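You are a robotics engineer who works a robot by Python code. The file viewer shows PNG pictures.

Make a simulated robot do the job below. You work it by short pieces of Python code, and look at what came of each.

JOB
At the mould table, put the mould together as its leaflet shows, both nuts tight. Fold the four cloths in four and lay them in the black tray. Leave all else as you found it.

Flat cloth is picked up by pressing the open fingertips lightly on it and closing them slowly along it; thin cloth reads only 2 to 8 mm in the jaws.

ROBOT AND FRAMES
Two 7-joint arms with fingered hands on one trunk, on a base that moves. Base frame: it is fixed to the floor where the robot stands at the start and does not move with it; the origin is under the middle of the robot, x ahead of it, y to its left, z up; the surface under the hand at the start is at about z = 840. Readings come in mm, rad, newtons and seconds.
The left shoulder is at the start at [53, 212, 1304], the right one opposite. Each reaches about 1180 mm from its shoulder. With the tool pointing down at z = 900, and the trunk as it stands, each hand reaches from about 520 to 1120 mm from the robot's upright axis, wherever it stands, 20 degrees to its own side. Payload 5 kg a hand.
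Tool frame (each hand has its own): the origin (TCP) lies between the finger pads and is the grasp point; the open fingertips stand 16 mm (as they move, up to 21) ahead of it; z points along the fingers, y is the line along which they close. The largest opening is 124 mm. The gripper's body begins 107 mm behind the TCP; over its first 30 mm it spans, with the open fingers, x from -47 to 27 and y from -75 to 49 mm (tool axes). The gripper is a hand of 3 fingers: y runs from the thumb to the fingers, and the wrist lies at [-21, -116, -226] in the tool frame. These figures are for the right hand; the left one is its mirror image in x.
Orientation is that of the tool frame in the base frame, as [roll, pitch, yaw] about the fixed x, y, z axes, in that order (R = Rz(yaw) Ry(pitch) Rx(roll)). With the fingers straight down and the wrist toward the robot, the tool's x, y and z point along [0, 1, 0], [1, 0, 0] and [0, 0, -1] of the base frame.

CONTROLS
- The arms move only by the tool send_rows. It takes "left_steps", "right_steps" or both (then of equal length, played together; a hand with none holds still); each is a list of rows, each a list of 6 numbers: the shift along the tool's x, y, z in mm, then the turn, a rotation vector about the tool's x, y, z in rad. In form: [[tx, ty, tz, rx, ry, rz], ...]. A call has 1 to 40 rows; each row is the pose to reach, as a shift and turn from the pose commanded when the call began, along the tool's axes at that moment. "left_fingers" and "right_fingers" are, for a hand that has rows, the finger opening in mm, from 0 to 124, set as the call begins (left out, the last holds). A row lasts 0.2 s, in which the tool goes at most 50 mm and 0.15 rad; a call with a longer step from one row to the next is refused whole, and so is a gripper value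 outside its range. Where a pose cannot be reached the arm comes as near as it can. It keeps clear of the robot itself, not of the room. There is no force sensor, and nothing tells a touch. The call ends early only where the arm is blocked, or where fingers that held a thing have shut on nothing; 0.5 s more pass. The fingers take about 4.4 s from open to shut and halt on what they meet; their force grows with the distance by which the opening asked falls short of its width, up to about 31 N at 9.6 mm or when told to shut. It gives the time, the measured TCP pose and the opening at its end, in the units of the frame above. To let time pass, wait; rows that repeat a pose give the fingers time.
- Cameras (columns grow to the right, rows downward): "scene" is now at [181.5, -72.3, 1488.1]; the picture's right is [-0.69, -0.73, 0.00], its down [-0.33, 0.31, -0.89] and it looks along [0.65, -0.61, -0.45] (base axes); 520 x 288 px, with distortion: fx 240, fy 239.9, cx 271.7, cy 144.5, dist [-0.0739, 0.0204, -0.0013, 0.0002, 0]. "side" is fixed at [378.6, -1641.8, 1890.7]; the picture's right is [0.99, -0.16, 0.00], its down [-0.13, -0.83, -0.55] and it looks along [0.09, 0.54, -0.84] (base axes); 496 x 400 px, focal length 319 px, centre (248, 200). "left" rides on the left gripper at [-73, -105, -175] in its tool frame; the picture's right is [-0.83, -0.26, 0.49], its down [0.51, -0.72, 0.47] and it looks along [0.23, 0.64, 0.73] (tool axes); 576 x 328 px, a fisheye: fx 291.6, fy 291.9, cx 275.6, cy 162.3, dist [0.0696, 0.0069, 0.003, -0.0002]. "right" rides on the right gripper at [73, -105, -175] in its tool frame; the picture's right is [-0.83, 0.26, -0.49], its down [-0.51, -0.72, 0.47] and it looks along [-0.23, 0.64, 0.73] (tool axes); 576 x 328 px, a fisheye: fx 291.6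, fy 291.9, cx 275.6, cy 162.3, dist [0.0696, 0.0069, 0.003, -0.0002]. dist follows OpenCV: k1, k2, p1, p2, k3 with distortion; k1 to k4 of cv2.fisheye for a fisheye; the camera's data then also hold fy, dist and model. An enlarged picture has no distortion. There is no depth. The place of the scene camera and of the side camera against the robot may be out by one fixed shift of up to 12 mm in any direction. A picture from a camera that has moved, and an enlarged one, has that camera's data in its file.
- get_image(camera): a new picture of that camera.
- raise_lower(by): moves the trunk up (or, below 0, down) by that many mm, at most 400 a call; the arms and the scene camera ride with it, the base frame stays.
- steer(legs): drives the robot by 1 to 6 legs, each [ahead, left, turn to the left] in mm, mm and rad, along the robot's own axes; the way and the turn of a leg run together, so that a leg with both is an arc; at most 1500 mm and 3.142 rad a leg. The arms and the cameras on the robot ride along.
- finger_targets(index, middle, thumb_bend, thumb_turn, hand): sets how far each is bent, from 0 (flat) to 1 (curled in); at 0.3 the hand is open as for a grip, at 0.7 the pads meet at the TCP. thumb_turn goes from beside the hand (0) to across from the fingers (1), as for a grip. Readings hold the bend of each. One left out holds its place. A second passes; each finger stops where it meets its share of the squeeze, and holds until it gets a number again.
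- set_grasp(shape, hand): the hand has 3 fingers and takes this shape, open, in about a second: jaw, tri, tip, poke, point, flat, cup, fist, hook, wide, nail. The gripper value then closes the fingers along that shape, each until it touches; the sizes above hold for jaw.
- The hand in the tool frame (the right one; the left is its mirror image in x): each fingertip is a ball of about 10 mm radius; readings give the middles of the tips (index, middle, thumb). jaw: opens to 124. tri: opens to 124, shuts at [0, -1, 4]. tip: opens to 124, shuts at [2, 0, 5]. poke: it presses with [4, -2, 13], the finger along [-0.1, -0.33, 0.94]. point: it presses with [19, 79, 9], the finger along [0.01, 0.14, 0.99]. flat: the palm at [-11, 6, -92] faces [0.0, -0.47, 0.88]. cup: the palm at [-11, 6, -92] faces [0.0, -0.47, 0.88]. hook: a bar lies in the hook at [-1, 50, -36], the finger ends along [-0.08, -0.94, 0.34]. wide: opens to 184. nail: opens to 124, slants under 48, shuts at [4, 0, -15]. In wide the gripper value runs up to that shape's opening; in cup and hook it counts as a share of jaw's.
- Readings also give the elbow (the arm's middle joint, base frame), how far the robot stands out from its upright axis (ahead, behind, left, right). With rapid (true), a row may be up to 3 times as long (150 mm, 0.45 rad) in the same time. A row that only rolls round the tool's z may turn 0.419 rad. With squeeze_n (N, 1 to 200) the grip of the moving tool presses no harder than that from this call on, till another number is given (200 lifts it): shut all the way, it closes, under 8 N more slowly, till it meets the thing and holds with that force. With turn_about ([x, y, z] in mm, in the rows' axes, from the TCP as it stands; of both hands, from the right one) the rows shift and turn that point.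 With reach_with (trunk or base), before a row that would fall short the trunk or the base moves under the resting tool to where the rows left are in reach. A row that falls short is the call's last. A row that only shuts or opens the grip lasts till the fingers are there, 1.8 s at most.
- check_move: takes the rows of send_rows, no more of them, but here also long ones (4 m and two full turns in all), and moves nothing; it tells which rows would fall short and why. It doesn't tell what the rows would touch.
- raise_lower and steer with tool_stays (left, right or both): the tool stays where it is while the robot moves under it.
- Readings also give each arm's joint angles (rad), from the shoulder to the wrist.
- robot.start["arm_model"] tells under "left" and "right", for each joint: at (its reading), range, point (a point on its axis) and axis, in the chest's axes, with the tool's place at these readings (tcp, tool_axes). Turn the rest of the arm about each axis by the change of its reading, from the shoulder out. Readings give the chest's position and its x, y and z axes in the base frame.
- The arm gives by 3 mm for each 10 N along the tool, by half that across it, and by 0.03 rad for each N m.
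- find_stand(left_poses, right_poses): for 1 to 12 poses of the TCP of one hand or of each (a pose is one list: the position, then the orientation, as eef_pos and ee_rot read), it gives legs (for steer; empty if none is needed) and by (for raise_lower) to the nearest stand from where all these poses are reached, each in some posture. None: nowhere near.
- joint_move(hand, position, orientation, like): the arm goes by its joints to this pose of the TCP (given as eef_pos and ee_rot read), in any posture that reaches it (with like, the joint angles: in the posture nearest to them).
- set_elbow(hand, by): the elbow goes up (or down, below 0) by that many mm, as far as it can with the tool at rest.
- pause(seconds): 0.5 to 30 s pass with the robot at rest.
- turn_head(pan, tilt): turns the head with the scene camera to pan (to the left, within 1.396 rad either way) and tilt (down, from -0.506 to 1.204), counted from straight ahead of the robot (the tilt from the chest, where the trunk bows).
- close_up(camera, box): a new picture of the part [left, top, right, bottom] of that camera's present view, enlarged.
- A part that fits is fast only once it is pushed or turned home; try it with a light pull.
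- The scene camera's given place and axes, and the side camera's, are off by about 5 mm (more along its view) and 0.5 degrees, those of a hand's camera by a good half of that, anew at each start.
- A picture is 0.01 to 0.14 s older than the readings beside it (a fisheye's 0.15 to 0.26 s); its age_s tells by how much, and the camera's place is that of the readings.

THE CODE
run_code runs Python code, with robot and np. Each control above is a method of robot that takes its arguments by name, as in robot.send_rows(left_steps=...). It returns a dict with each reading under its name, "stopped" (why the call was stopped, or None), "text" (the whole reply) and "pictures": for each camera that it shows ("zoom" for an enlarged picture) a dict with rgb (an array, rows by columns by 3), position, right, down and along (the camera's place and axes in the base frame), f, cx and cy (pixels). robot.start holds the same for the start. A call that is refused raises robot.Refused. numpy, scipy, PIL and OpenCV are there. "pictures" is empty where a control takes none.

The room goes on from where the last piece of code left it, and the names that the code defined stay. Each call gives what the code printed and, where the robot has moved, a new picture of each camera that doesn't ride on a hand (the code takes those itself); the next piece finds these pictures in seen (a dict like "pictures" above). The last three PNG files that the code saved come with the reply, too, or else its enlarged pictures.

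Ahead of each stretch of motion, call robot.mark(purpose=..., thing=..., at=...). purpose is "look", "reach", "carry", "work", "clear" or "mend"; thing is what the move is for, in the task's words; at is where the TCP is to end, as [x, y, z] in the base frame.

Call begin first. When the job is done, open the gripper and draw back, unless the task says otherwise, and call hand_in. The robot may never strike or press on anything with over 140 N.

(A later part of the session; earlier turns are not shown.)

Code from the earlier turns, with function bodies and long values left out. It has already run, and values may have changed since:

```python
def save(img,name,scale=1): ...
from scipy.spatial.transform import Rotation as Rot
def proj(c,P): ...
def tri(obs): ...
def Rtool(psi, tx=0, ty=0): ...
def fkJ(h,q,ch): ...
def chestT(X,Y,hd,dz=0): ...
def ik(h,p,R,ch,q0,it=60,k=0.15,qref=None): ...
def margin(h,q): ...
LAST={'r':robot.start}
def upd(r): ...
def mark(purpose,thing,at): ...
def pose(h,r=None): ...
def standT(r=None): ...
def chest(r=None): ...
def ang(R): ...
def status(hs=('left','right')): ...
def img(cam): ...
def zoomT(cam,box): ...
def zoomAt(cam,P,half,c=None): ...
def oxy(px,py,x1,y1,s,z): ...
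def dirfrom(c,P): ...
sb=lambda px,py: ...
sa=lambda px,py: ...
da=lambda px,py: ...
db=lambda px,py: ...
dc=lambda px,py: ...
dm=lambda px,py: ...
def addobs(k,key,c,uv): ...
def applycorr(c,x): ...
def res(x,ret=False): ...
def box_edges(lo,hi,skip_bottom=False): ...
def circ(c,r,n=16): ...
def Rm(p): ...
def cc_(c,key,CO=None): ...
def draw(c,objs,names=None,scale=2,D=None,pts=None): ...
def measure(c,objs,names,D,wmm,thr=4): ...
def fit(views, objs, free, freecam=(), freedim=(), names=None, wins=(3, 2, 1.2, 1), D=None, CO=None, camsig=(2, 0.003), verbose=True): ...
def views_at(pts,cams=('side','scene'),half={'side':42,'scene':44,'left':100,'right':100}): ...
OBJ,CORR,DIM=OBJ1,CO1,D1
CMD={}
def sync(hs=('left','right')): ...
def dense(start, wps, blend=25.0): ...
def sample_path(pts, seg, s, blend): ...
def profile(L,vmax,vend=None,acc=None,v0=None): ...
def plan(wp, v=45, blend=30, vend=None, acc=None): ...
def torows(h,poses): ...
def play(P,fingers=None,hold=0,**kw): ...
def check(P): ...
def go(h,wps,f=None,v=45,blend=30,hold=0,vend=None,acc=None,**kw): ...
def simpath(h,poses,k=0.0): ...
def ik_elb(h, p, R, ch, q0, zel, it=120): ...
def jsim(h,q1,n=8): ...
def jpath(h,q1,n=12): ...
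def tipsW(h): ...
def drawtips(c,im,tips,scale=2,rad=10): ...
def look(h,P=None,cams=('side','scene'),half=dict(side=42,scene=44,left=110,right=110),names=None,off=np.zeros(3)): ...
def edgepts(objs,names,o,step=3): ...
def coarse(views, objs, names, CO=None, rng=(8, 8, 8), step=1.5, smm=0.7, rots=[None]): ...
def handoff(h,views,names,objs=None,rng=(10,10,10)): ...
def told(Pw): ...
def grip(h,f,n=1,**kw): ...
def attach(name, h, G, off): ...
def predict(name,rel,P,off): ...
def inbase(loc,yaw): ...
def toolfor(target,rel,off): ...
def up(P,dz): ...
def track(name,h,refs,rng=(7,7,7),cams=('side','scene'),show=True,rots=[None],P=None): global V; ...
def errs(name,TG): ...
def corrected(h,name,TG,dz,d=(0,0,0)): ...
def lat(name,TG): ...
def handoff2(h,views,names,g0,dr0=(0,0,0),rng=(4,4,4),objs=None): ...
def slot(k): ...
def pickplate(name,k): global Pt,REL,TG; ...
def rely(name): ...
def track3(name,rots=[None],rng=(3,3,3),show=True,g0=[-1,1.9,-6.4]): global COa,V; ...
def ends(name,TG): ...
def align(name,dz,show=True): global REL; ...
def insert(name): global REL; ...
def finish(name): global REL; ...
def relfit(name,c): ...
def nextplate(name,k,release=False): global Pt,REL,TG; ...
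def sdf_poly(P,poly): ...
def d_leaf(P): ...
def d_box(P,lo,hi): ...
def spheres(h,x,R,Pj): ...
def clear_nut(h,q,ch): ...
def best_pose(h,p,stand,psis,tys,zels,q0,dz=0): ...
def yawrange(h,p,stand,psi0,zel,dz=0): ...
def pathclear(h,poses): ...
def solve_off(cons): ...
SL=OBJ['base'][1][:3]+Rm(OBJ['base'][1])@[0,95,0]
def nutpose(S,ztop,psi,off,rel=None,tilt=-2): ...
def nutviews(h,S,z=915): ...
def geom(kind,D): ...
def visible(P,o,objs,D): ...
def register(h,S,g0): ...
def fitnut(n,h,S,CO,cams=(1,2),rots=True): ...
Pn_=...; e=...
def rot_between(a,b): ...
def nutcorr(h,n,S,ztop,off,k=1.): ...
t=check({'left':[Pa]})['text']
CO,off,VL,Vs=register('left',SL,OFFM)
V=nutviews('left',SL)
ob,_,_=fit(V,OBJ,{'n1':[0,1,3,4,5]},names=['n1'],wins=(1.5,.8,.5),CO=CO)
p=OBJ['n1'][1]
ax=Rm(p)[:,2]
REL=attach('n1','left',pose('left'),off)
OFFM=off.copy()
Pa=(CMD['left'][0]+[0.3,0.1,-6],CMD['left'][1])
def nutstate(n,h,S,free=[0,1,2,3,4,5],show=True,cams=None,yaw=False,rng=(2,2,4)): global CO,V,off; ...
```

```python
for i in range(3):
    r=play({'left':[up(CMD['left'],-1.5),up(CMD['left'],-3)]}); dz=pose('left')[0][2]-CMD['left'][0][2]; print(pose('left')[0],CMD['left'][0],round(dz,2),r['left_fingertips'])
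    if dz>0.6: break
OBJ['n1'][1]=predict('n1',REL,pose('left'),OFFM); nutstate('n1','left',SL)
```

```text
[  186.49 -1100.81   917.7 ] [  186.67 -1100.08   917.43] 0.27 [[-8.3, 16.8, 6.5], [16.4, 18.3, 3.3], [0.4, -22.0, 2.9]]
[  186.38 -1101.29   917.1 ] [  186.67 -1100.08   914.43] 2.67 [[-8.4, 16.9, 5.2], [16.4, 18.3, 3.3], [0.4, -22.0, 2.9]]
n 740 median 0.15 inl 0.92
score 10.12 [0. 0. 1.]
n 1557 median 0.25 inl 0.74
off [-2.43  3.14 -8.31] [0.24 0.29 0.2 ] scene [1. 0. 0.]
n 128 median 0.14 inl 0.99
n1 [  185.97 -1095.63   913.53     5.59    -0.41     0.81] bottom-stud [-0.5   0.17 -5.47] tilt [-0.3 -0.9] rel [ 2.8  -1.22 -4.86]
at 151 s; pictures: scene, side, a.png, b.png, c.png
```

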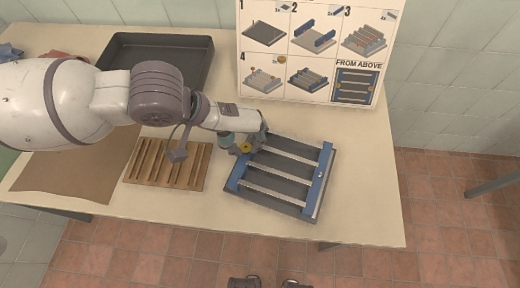

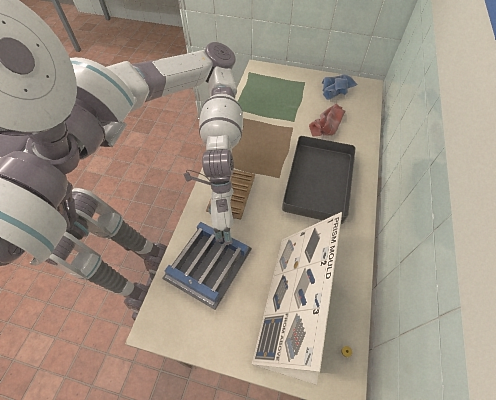

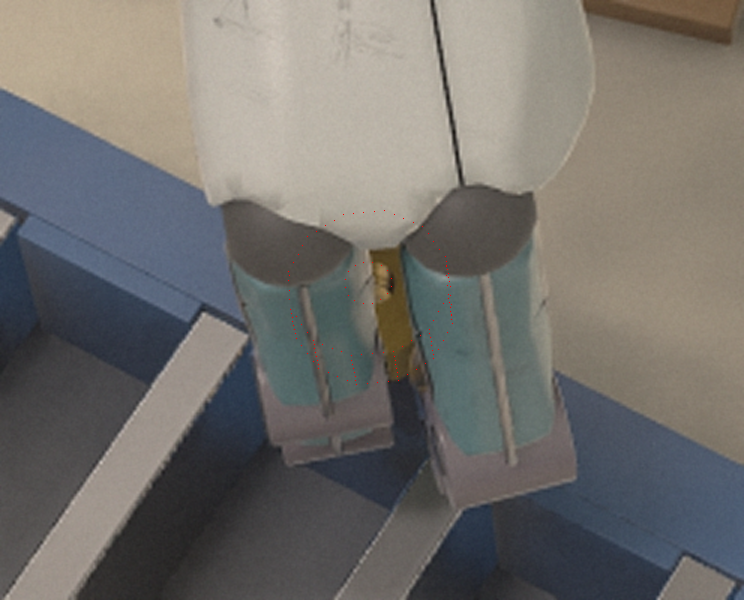

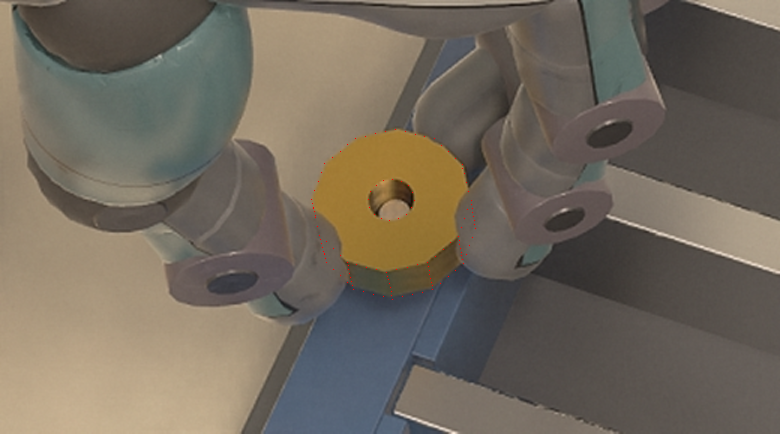

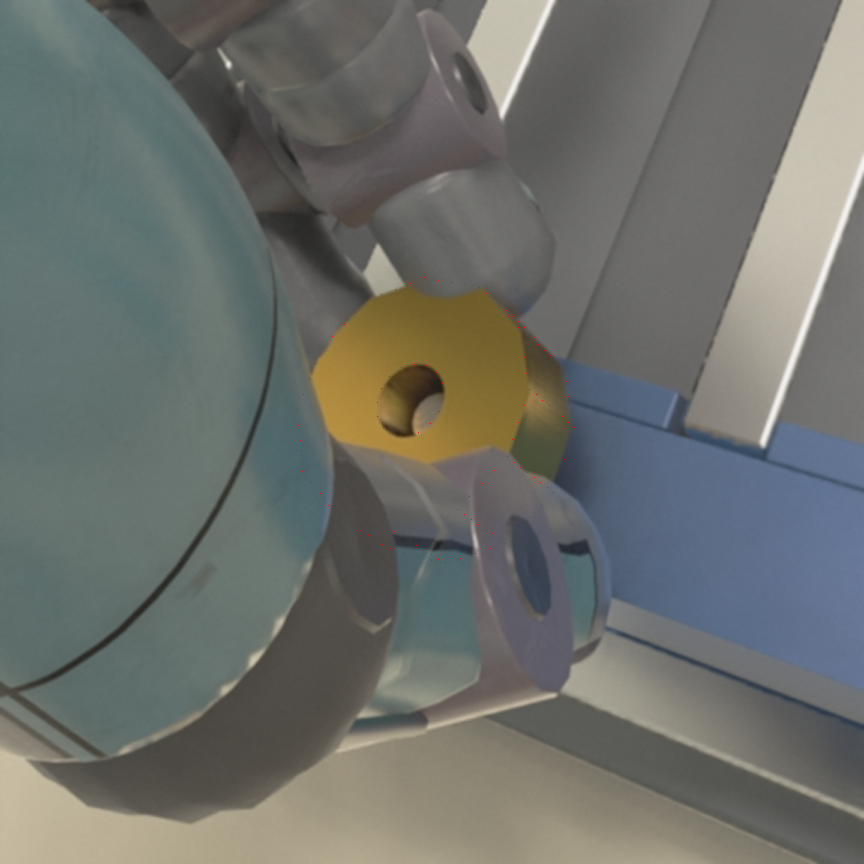

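```python
def turnposes(h,center,deg,dz=0.,step=8.3,start=None):
    p0,R0=start or CMD[h]; c=np.array([center[0],center[1],0.]); s=profile(abs(deg),step,vend=4,acc=3.5); out=[]
    for a in s:
        Rz=Rot.from_euler('z',np.sign(deg)*a,degrees=True).as_matrix(); out.append((c+Rz@(p0-c)+[0,0,dz*a/abs(deg)],Rz@R0))
    return out
CEN=(CMD['left'][0]+CMD['left'][1]@[2.8,-0.9,-4])[:2]; print(CEN,SL[:2]-OFFM[:2])
P={'left':turnposes('left',CEN,-232,-0.7)}; print(len(P['left']),check(P)['text'].split('\n')[0])
o=simpath('left',P['left']); print([(q.round(1),Pj[3].round()) for q,e,Pj in o[::7]])
mark('work','first nut',P['left'][-1][0]); r=play(P); status(['left']); print(CMD['left'][0],r['left_fingertips'])
OBJ['n1'][1][3]-=232; nutstate('n1','left',SL,yaw=True,free=[0,1,2,3])
```

```text
[  188.83 -1097.86] [  188.75 -1098.41]
30 every row is in reach
[(array([ 1.4,  1.1, -1.5,  2.4,  1. , -0.9,  0.2]), array([  18., -564., 1182.])), (array([ 1.5,  1. , -1.5,  2.2,  1.8, -1.1, -1. ]), array([  93., -609., 1189.])), (array([ 1.6,  0.7, -1.6,  2. ,  1.9, -1.6, -1.7]), array([ 180., -698., 1185.])), (array([ 1.7,  0.5, -1.7,  2.1,  1.7, -2. , -2.4]), array([ 229., -770., 1200.])), (array([ 2. ,  0.4, -2.1,  2.4,  1.3, -1.9, -3. ]), array([ 260., -812., 1306.]))]
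t 157.2 stand [ -242.72 -1193.22     0.28] chest [ -208.01 -1193.94  1311.  ]
left [  191.33 -1102.81   915.1 ] [66.15 -0.49 -2.29] open 15.5 jaw q [ 2.23  0.24 -2.31  2.38  1.32 -1.56 -3.01] elb [ 267. -887. 1418.]
[  191.92 -1098.21   913.73] [[-7.6, 15.6, 4.7], [14.5, 16.8, 4.1], [-2.1, -23.5, 5.0]]
n 621 median 0.15 inl 0.86
score 10.36 [-4. -4. -2.]
n 801 median 0.26 inl 0.77
off [ 0.59  6.78 -7.43] [ 0.25 -0.38  1.08] scene [ 1. -1.  0.]
n 110 median 0.15 inl 0.96
n1 [  186.6  -1095.39   912.13  -222.78    -0.41     0.81] bottom-stud [-0.12  0.17 -6.86] tilt [0.9 0.3] rel [ 4.94 -1.53 -4.68]
at 157 s; pictures: scene, side, a.png, b.png, c.png
```

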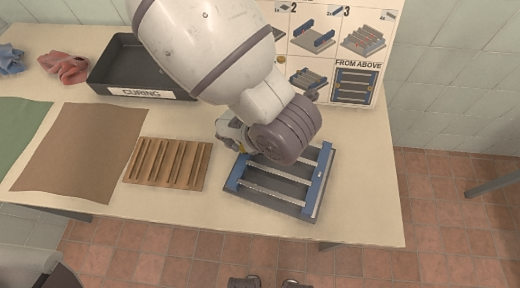

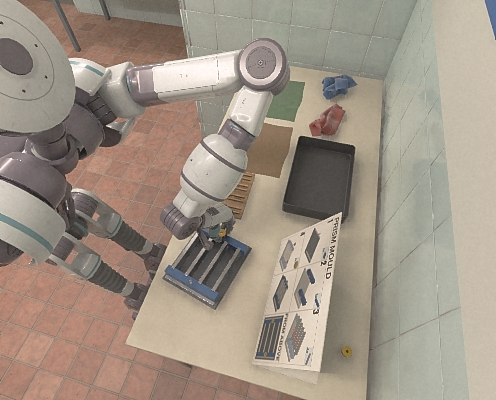

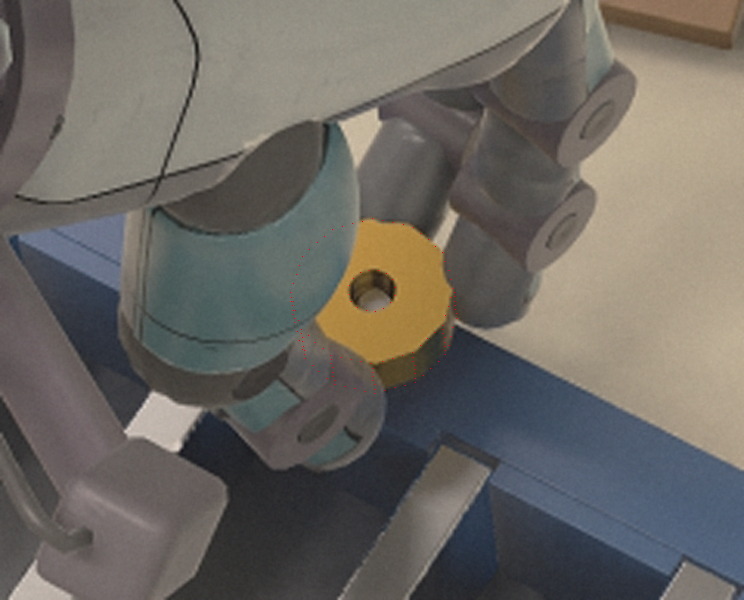

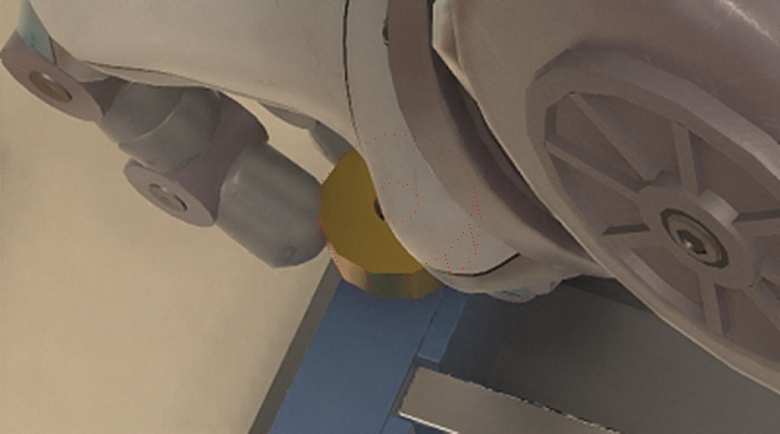

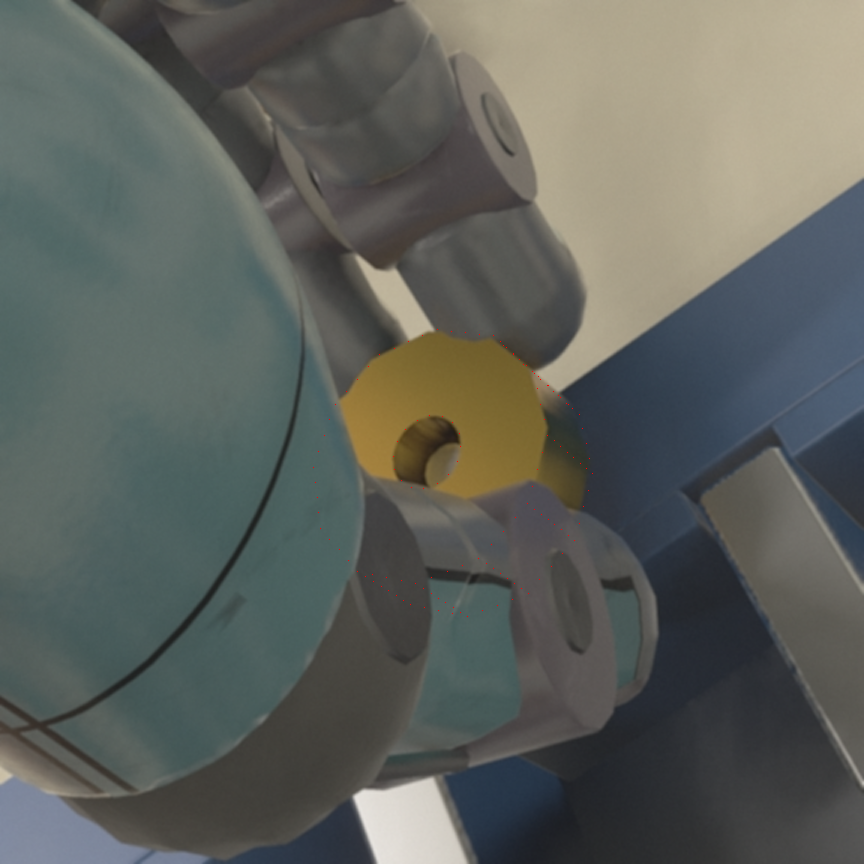

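```python
OFFPSI={'left':([-294,-62],np.array([[0.6,6.8,-7.4],[-2.3,3.1,-8.3]]))}
def offat(h,psi):
    xs,ys=OFFPSI[h]; return np.array([np.interp(psi,xs,ys[:,i]) for i in range(3)])
def nutgrip(h,S,psi,zt):
    R=Rtool(psi,-1.5,0); sx=2.6 if h=='left' else -2.6
    p=np.array([S[0],S[1],0])-R@[sx,-0.8,0]; p[2]=zt; return (p-offat(h,psi),R)
def sweep(h,S,a,b,za,zb,step=8.4):
    s=profile(abs(b-a),step,vend=4,acc=3.5); out=[nutgrip(h,S,a+np.sign(b-a)*x,za+(zb-za)*x/abs(b-a)) for x in s]
    # blend from the present command
    p0,R0=nutgrip(h,S,a,za); dp=CMD[h][0]-p0; dr=Rot.from_matrix(R0.T@CMD[h][1]).as_rotvec()
    return [(p+dp*max(0,1-(i+1)/3),R@Rot.from_rotvec(dr*max(0,1-(i+1)/6)).as_matrix()) for i,(p,R) in enumerate(out)]
PSI={'left':-294}; PITCH=2.0
def stroke(h,n,S,hi,lo,sq=16,thing='nut'):
    top=OBJ[n][1][2]; zt=max(top-1.0,904.3); ze=max(top-PITCH*(hi-lo)/360-1.0,904.3)
    mark('work',thing,nutgrip(h,S,lo,ze)[0])
    play({h:[CMD[h]]},{h:40})
    P={h:sweep(h,S,PSI[h],hi,zt,zt)}; t=check(P)['text']; assert 'every row' in t,t
    r=play(P); PSI[h]=hi; e0=pose(h)[0]-CMD[h][0]
    r=play({h:[CMD[h]]},{h:0},squeeze_n=sq); e1=pose(h)[0]-CMD[h][0]; o1=r[h+'_opening']; f1=r[h+'_fingertips']
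    P={h:sweep(h,S,hi,lo,zt,ze)}; t=check(P)['text']; assert 'every row' in t,t
    r=play(P); PSI[h]=lo; e2=pose(h)[0]-CMD[h][0]
    print('t',r['time'],'err open',e0,'shut',e1,'end',e2,'psi',ang(pose(h)[1]),'open',o1,r[h+'_opening'],f1,r[h+'_fingertips'],'q',np.array(r[h+'_joint angles']))
    OBJ[n][1][2]-=PITCH*(hi-lo)/360; OBJ[n][1][3]-=hi-lo; OBJ[n][1][4:]=0
stroke('left','n1',SL,-64,-284,thing='first nut')
OFFM=offat('left',-284); nutstate('n1','left',SL,yaw=True,free=[0,1,2,3],rng=(1.4,1.4,2.8))
```

```text
t 173.1 err open [ 0.32 -0.67 -0.03] shut [ 0.05 -0.57 -0.53] end [ 0.   -0.62 -0.15] psi [75.75 -1.52  0.4 ] open 21.6 20.2 [[-9.0, 19.5, 3.6], [15.7, 18.0, 5.4], [-0.1, -21.4, 2.7]] [[-8.9, 17.5, 4.0], [15.8, 16.6, 4.6], [-0.8, -22.1, 2.5]] q [ 2.08  0.33 -2.15  2.31  1.42 -1.75 -2.98]
n 708 median 0.15 inl 0.88
score 9.72 [-1. -1.  1.]
n 707 median 0.26 inl 0.77
off [ 0.4   6.52 -8.15] [0.7  0.12 1.56] scene [1. 0. 0.]
n 121 median 0.18 inl 0.98
n1 [  186.76 -1095.28   911.07  -459.75     0.       0.  ] bottom-stud [ 0.22  0.34 -7.93] tilt [0. 0.] rel [ 2.59  0.36 -1.99]
at 173 s; pictures: scene, side, a.png, b.png, c.png
```

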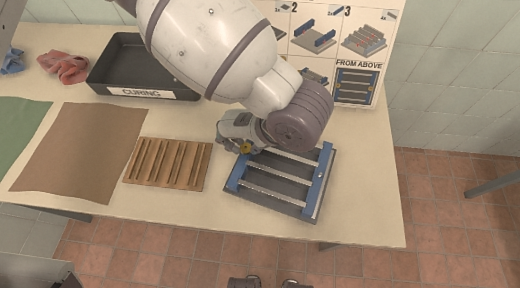

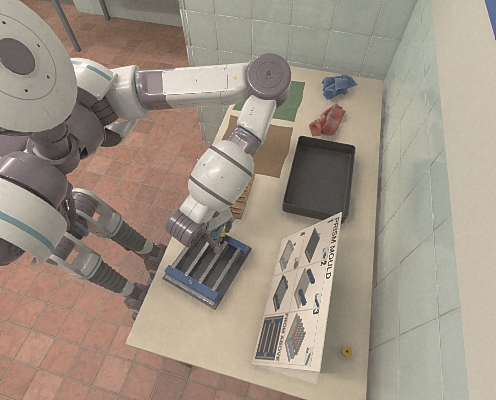

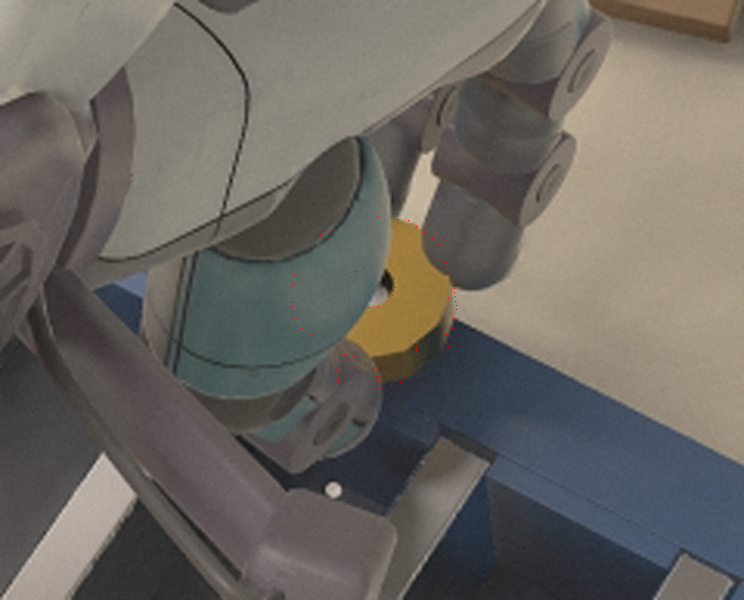

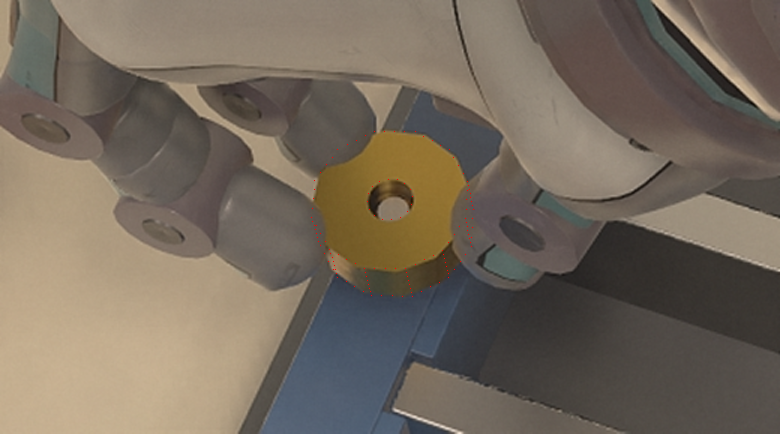

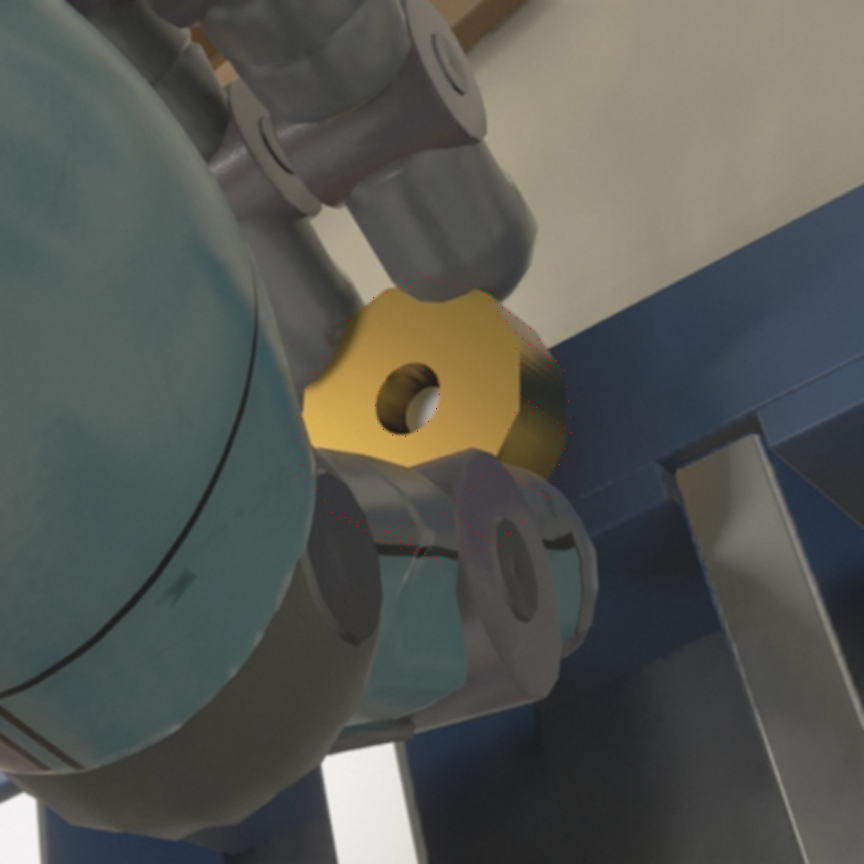

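```python
def sweep(h,S,a,b,za,zb,step=14.):
    s=profile(abs(b-a),step,vend=5,acc=4.5); out=[nutgrip(h,S,a+np.sign(b-a)*x,za+(zb-za)*x/abs(b-a)) for x in s]
    p0,R0=nutgrip(h,S,a,za); dp=CMD[h][0]-p0; dr=Rot.from_matrix(R0.T@CMD[h][1]).as_rotvec()
    return [(p+dp*max(0,1-(i+1)/2),R@Rot.from_rotvec(dr*max(0,1-(i+1)/2)).as_matrix()) for i,(p,R) in enumerate(out)]
def playroll(P):
    try: return play(P)
    except robot.Refused as ex:
        print('refused:',str(ex)[:200]); return play(P,rapid=True)
def stroke(h,n,S,hi,lo,sq=16,thing='nut',step=14.):
    top=OBJ[n][1][2]; zt=max(top-1.0,904.3); ze=max(top-PITCH*(hi-lo)/360-1.0,904.3)
    mark('work',thing,nutgrip(h,S,lo,ze)[0])
    play({h:[CMD[h]]},{h:40})
    P={h:sweep(h,S,PSI[h],hi,zt,zt)}; t=check(P)['text']; assert 'every row' in t,t
    r=playroll(P); PSI[h]=hi; e0=pose(h)[0]-CMD[h][0]
    assert not r.get('stopped')
    r=play({h:[CMD[h]]},{h:0},squeeze_n=sq); e1=pose(h)[0]-CMD[h][0]; o1=r[h+'_opening']; f1=r[h+'_fingertips']
    P={h:sweep(h,S,hi,lo,zt,ze,step)}; t=check(P)['text']; assert 'every row' in t,t
    r=playroll(P); PSI[h]=lo; e2=pose(h)[0]-CMD[h][0]
    print('t',r['time'],'err open',e0,'shut',e1,'end',e2,'psi',ang(pose(h)[1]),'open',o1,r[h+'_opening'],r[h+'_fingertips'],'q',np.array(r[h+'_joint angles']))
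    OBJ[n][1][2]-=PITCH*(hi-lo)/360; OBJ[n][1][3]-=hi-lo; OBJ[n][1][4:]=0
    assert not r.get('stopped')
PITCH=1.7
stroke('left','n1',SL,-64,-284,thing='first nut')
nutstate('n1','left',SL,yaw=True,free=[0,1,2,3],rng=(1.4,1.4,2.8))
```

```text
t 184.4 err open [ 0.95 -0.38  0.44] shut [ 0.33 -1.43 -0.06] end [ 0.86 -0.35 -0.17] psi [75.75 -1.7   0.11] open 18.8 18.1 [[-9.0, 16.9, 5.7], [16.3, 17.4, 4.6], [-1.1, -22.8, 3.1]] q [ 2.1   0.32 -2.17  2.31  1.43 -1.74 -2.97]
n 707 median 0.15 inl 0.89
score 9.23 [-2. -2.  1.]
n 692 median 0.27 inl 0.76
off [ 0.56  6.62 -8.31] [0.47 0.03 1.97] scene [1. 0. 0.]
n 111 median 0.2 inl 0.99
n1 [  186.8  -1095.24   910.18  -691.56     0.       0.  ] bottom-stud [ 0.26  0.38 -8.82] tilt [0. 0.] rel [ 3.46 -0.19 -2.19]
at 184 s; pictures: scene, side, a.png, b.png, c.png
```

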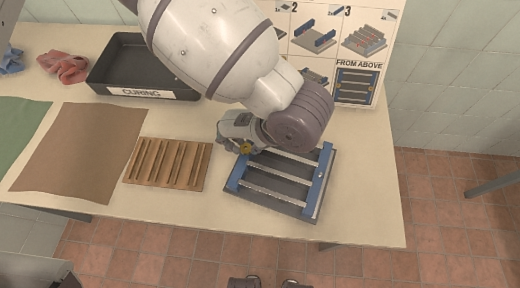

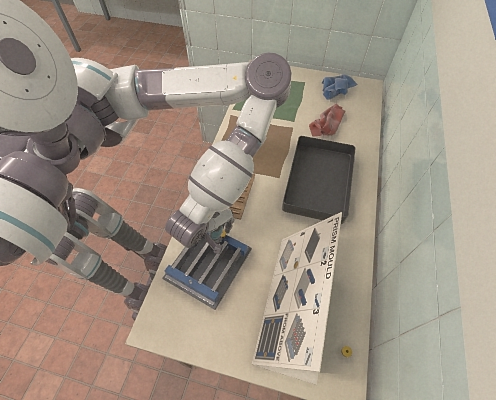

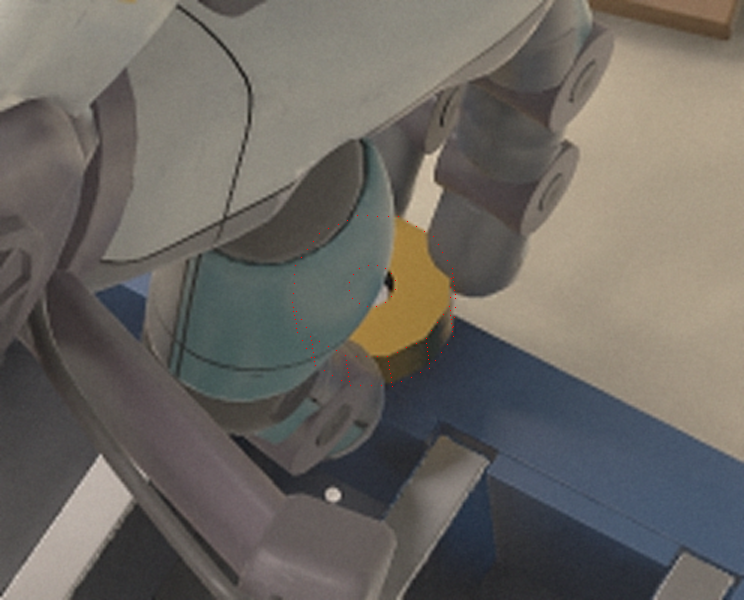

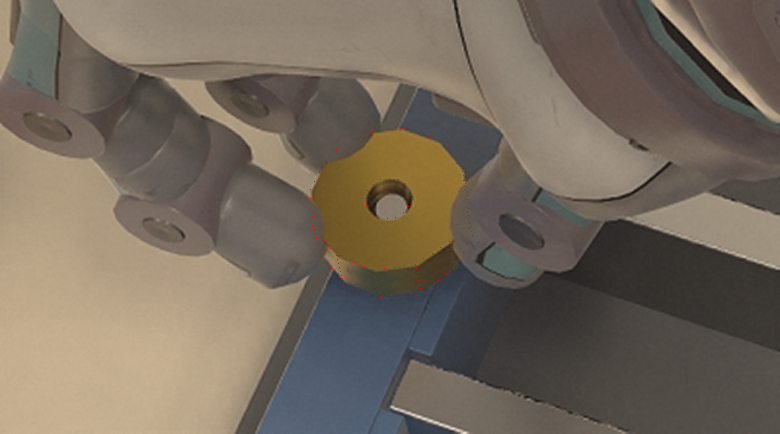

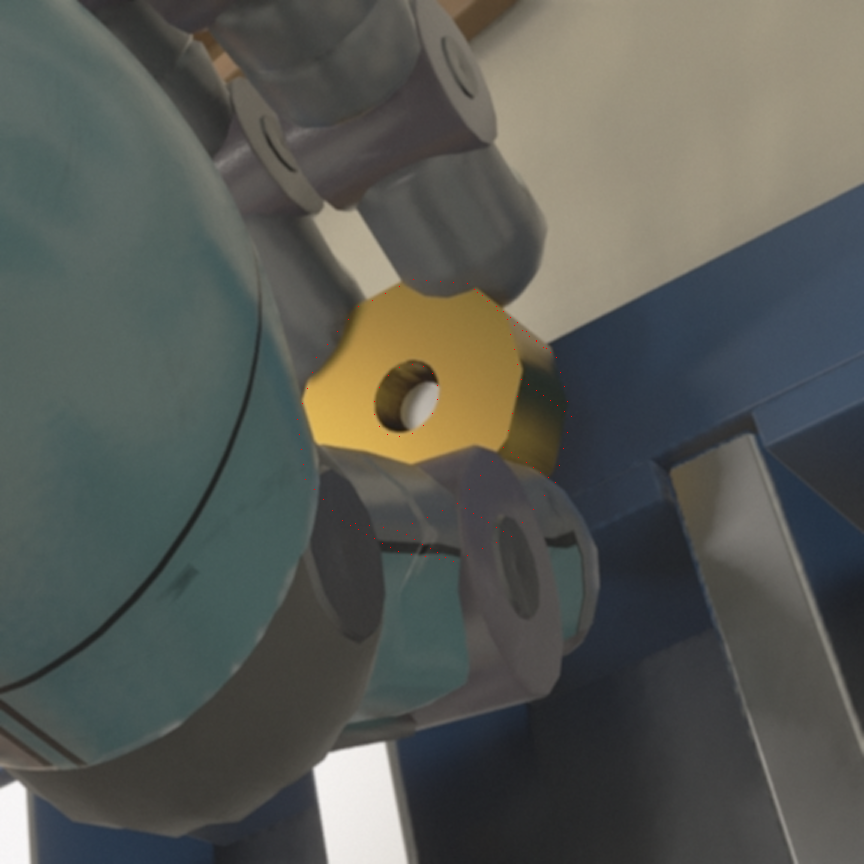

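```python
PITCH=1.5
for i in range(5): stroke('left','n1',SL,-64,-286,thing='first nut')
nutstate('n1','left',SL,yaw=True,free=[0,1,2,3],rng=(1.4,1.4,2.8))
```

```text
t 196.0 err open [ 0.67 -0.73  0.33] shut [ 0.44 -0.94  0.03] end [ 0.58 -0.03 -0.28] psi [74.03 -1.64  0.4 ] open 18.1 18.5 [[-9.0, 17.1, 5.0], [16.0, 16.0, 4.4], [-1.9, -23.1, 2.8]] q [ 2.09  0.32 -2.17  2.32  1.41 -1.74 -3.  ]
t 207.1 err open [ 0.94 -0.61  0.65] shut [-0.06 -1.05 -0.05] end [ 0.74 -0.39 -0.46] psi [74.09 -1.64  0.29] open 17.6 17.9 [[-9.7, 17.0, 4.4], [16.1, 16.6, 5.8], [-0.8, -23.0, 4.4]] q [ 2.09  0.32 -2.17  2.32  1.4  -1.74 -2.99]
t 218.5 err open [ 0.44 -0.94 -0.42] shut [ 0.31 -0.89  0.08] end [ 0.39 -0.33 -0.33] psi [73.75 -1.7   0.52] open 18.1 18.5 [[-9.2, 17.2, 4.7], [16.2, 16.8, 4.7], [-1.0, -22.7, 3.1]] q [ 2.08  0.32 -2.16  2.32  1.4  -1.75 -3.  ]
t 229.8 err open [ 0.69 -1.27  0.4 ] shut [-0.1  -0.96  0.2 ] end [ 2.49 -0.38 -0.31] psi [74.26 -1.58  0.23] open 19.0 19.7 [[-8.0, 16.9, 5.0], [16.1, 17.2, 4.0], [-5.7, -19.7, 2.8]] q [ 2.07  0.33 -2.15  2.32  1.39 -1.76 -3.  ]
t 241.6 err open [ 0.38 -1.3   0.43] shut [ 0.3  -1.11  0.03] end [3.16 6.71 0.22] psi [74.38 -2.1   0.29] open 21.4 6.2 [[-8.3, 13.9, 5.0], [15.3, 9.1, 3.6], [-16.0, 4.4, -3.5]] q [ 2.09  0.32 -2.18  2.32  1.4  -1.74 -2.99]
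n 726 median 0.15 inl 0.89
score 10.14 [-1.  4. -1.]
n 749 median 0.26 inl 0.78
off [ 0.18  5.44 -7.48] [ 0.87 -0.12  1.69] scene [ 1. -1.  0.]
n 102 median 0.13 inl 0.98
n1 [  186.35 -1095.76   907.91 -1807.13     0.       0.  ] bottom-stud [ -0.19  -0.13 -11.09] tilt [0. 0.] rel [ 4.03 -6.87 -3.42]
at 242 s; pictures: scene, side, a.png, b.png, c.png
```

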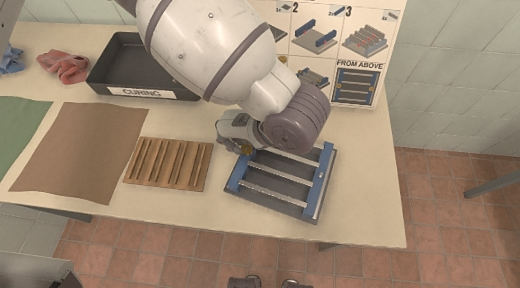

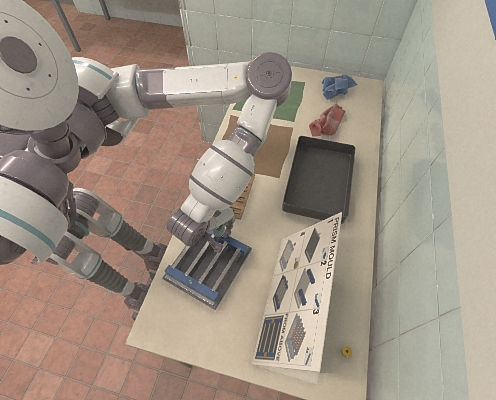

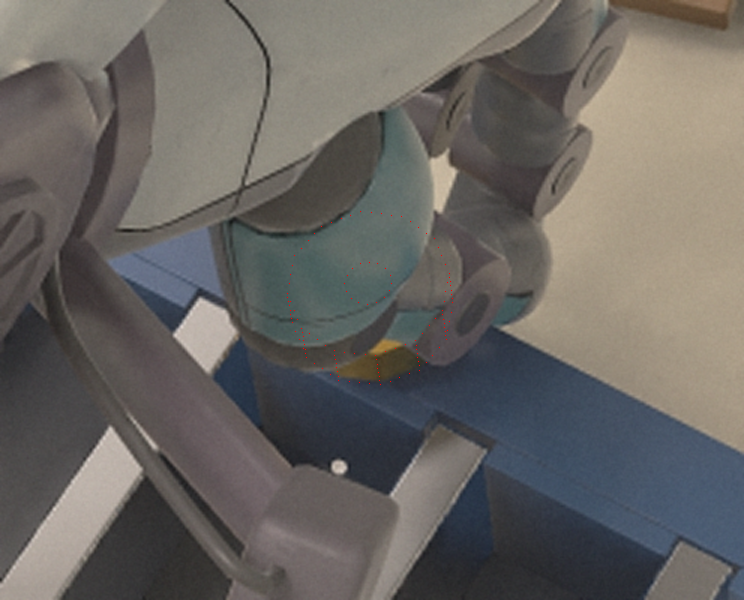

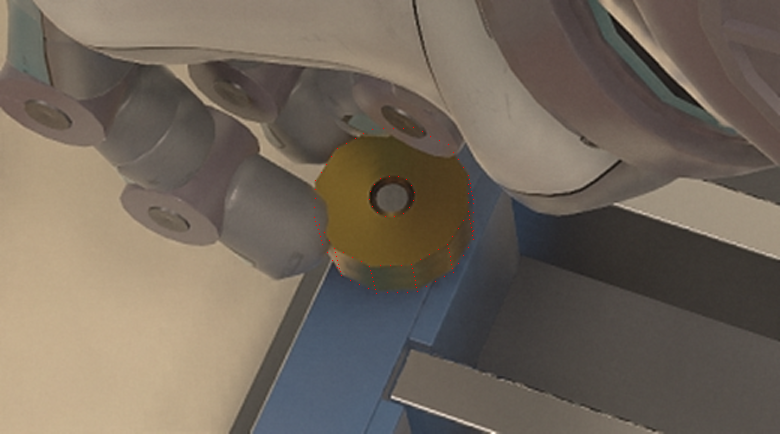

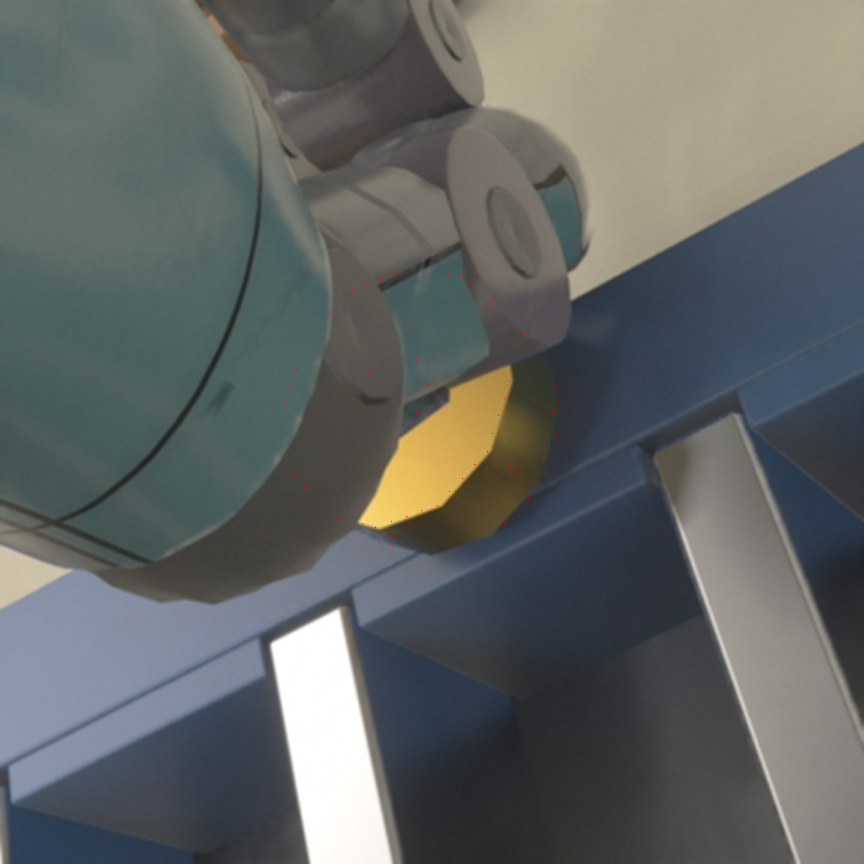

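```python
mark('mend','first nut',up(CMD['left'],16)[0])
Pu=nutgrip('left',SL,-286,922)
play({'left':[up(CMD['left'],6),up(CMD['left'],12),Pu]},{'left':42})
play({'left':[Pu]},{'left':42}); status(['left']); print(LAST['r']['left_fingertips'])
nutstate('n1','left',SL,yaw=True,free=[0,1,2,3],rng=(1.4,1.4,1.4))
c=img('right'); print(proj(c,np.r_[SL[:2],900]))
```

```text
t 243.2 stand [ -242.67 -1193.09     0.28] chest [ -207.12 -1191.02  1311.1 ]
left [  189.01 -1102.75   929.5 ] [74.03 -1.7  -0.11] open 40.7 jaw q [ 2.11  0.33 -2.15  2.33  1.43 -1.75 -2.99] elb [ 269. -852. 1369.]
[[-9.0, 31.1, 5.5], [15.4, 31.2, 4.5], [0.0, -31.4, 3.7]]
n 710 median 0.15 inl 0.91
score 11.69 [0. 0. 1.]
n 817 median 0.26 inl 0.73
off [-0.21  5.86 -7.54] [ 0.37 -0.14  0.38] scene [1. 0. 0.]
n 172 median 0.12 inl 0.97
n1 [  186.57 -1095.48   907.9  -1806.92     0.       0.  ] bottom-stud [  0.02   0.15 -11.1 ] tilt [0. 0.] rel [ 2.56  0.33 14.07]
[-230.45   23.64]
at 243 s; pictures: scene, side, a.png, b.png, c.png
```

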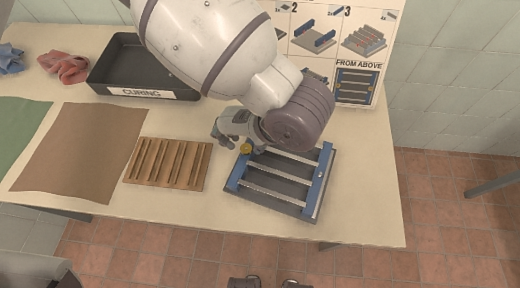

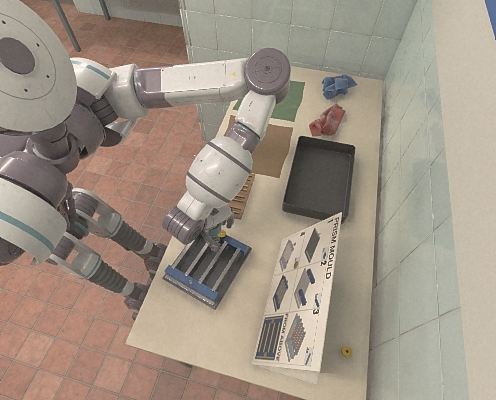

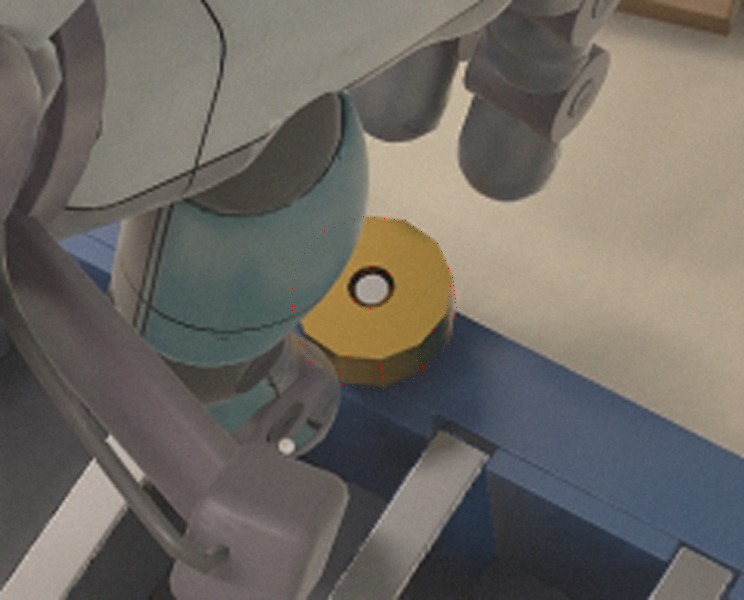

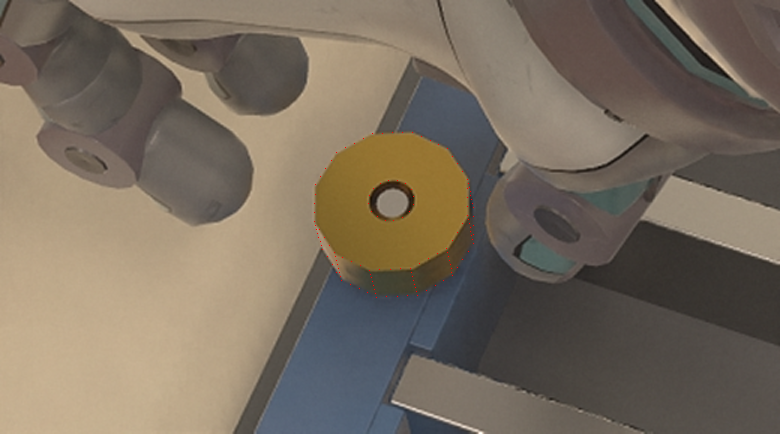

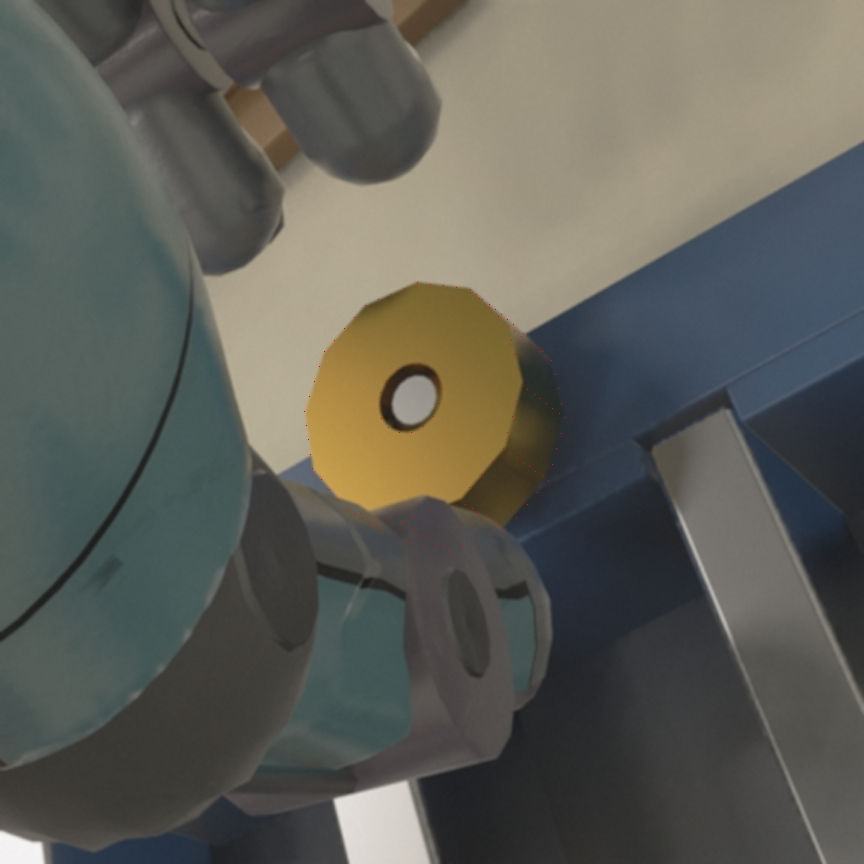

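```python
print('yaw before',OBJ['n1'][1][3]%30)
def tighten(h,n,S,a,deg,thing,frm=None,zup=922):
    top=OBJ[n][1][2]; zt=top-1.3
    mark('work',thing,nutgrip(h,S,a-deg,zt)[0])
    if frm is not None:
        P={h:sweep(h,S,frm,a,zup,zup-6)}; P[h]+=[nutgrip(h,S,a,zt+4),nutgrip(h,S,a,zt)]; playroll(P)
    r=play({h:[CMD[h]]},{h:0},squeeze_n=200); print('grip',r[h+'_opening'],r[h+'_fingertips'])
    r=play({h:sweep(h,S,a,a-deg,zt,zt,step=5)}); PSI[h]=a-deg
    print('end',pose(h)[0]-CMD[h][0],ang(pose(h)[1]),r[h+'_opening'],r[h+'_fingertips'])
tighten('left','n1',SL,-70,30,'first nut',frm=-286)
OFFM=offat('left',-100); y0=OBJ['n1'][1][3]
nutstate('n1','left',SL,yaw=True,free=[0,1,2,3],rng=(1.4,1.4,1.4)); print('turned',OBJ['n1'][1][3]-y0)
```

```text
yaw before 23.08048848771
grip 17.6 [[-9.4, 17.1, 4.8], [16.4, 17.3, 5.0], [0.4, -21.2, 2.7]]
end [ 3.26 -0.71 -0.26] [-99.11  -1.7    0.29] 15.5 [[-9.6, 18.2, 4.4], [15.5, 14.5, 4.1], [-7.0, -19.2, 3.3]]
n 771 median 0.15 inl 0.91
score 9.74 [ 0. -1.  0.]
n 1592 median 0.29 inl 0.71
off [-2.71  5.01 -7.9 ] [0.77 0.53 0.88] scene [ 0. -1.  0.]
n 121 median 0.16 inl 0.98
n1 [  186.08 -1095.69   908.57 -1808.95     0.       0.  ] bottom-stud [ -0.46  -0.07 -10.43] tilt [0. 0.] rel [-0.07  0.4  -1.96]
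turned -2.0269018286328446
at 251 s; pictures: scene, side, a.png, b.png, c.png
```

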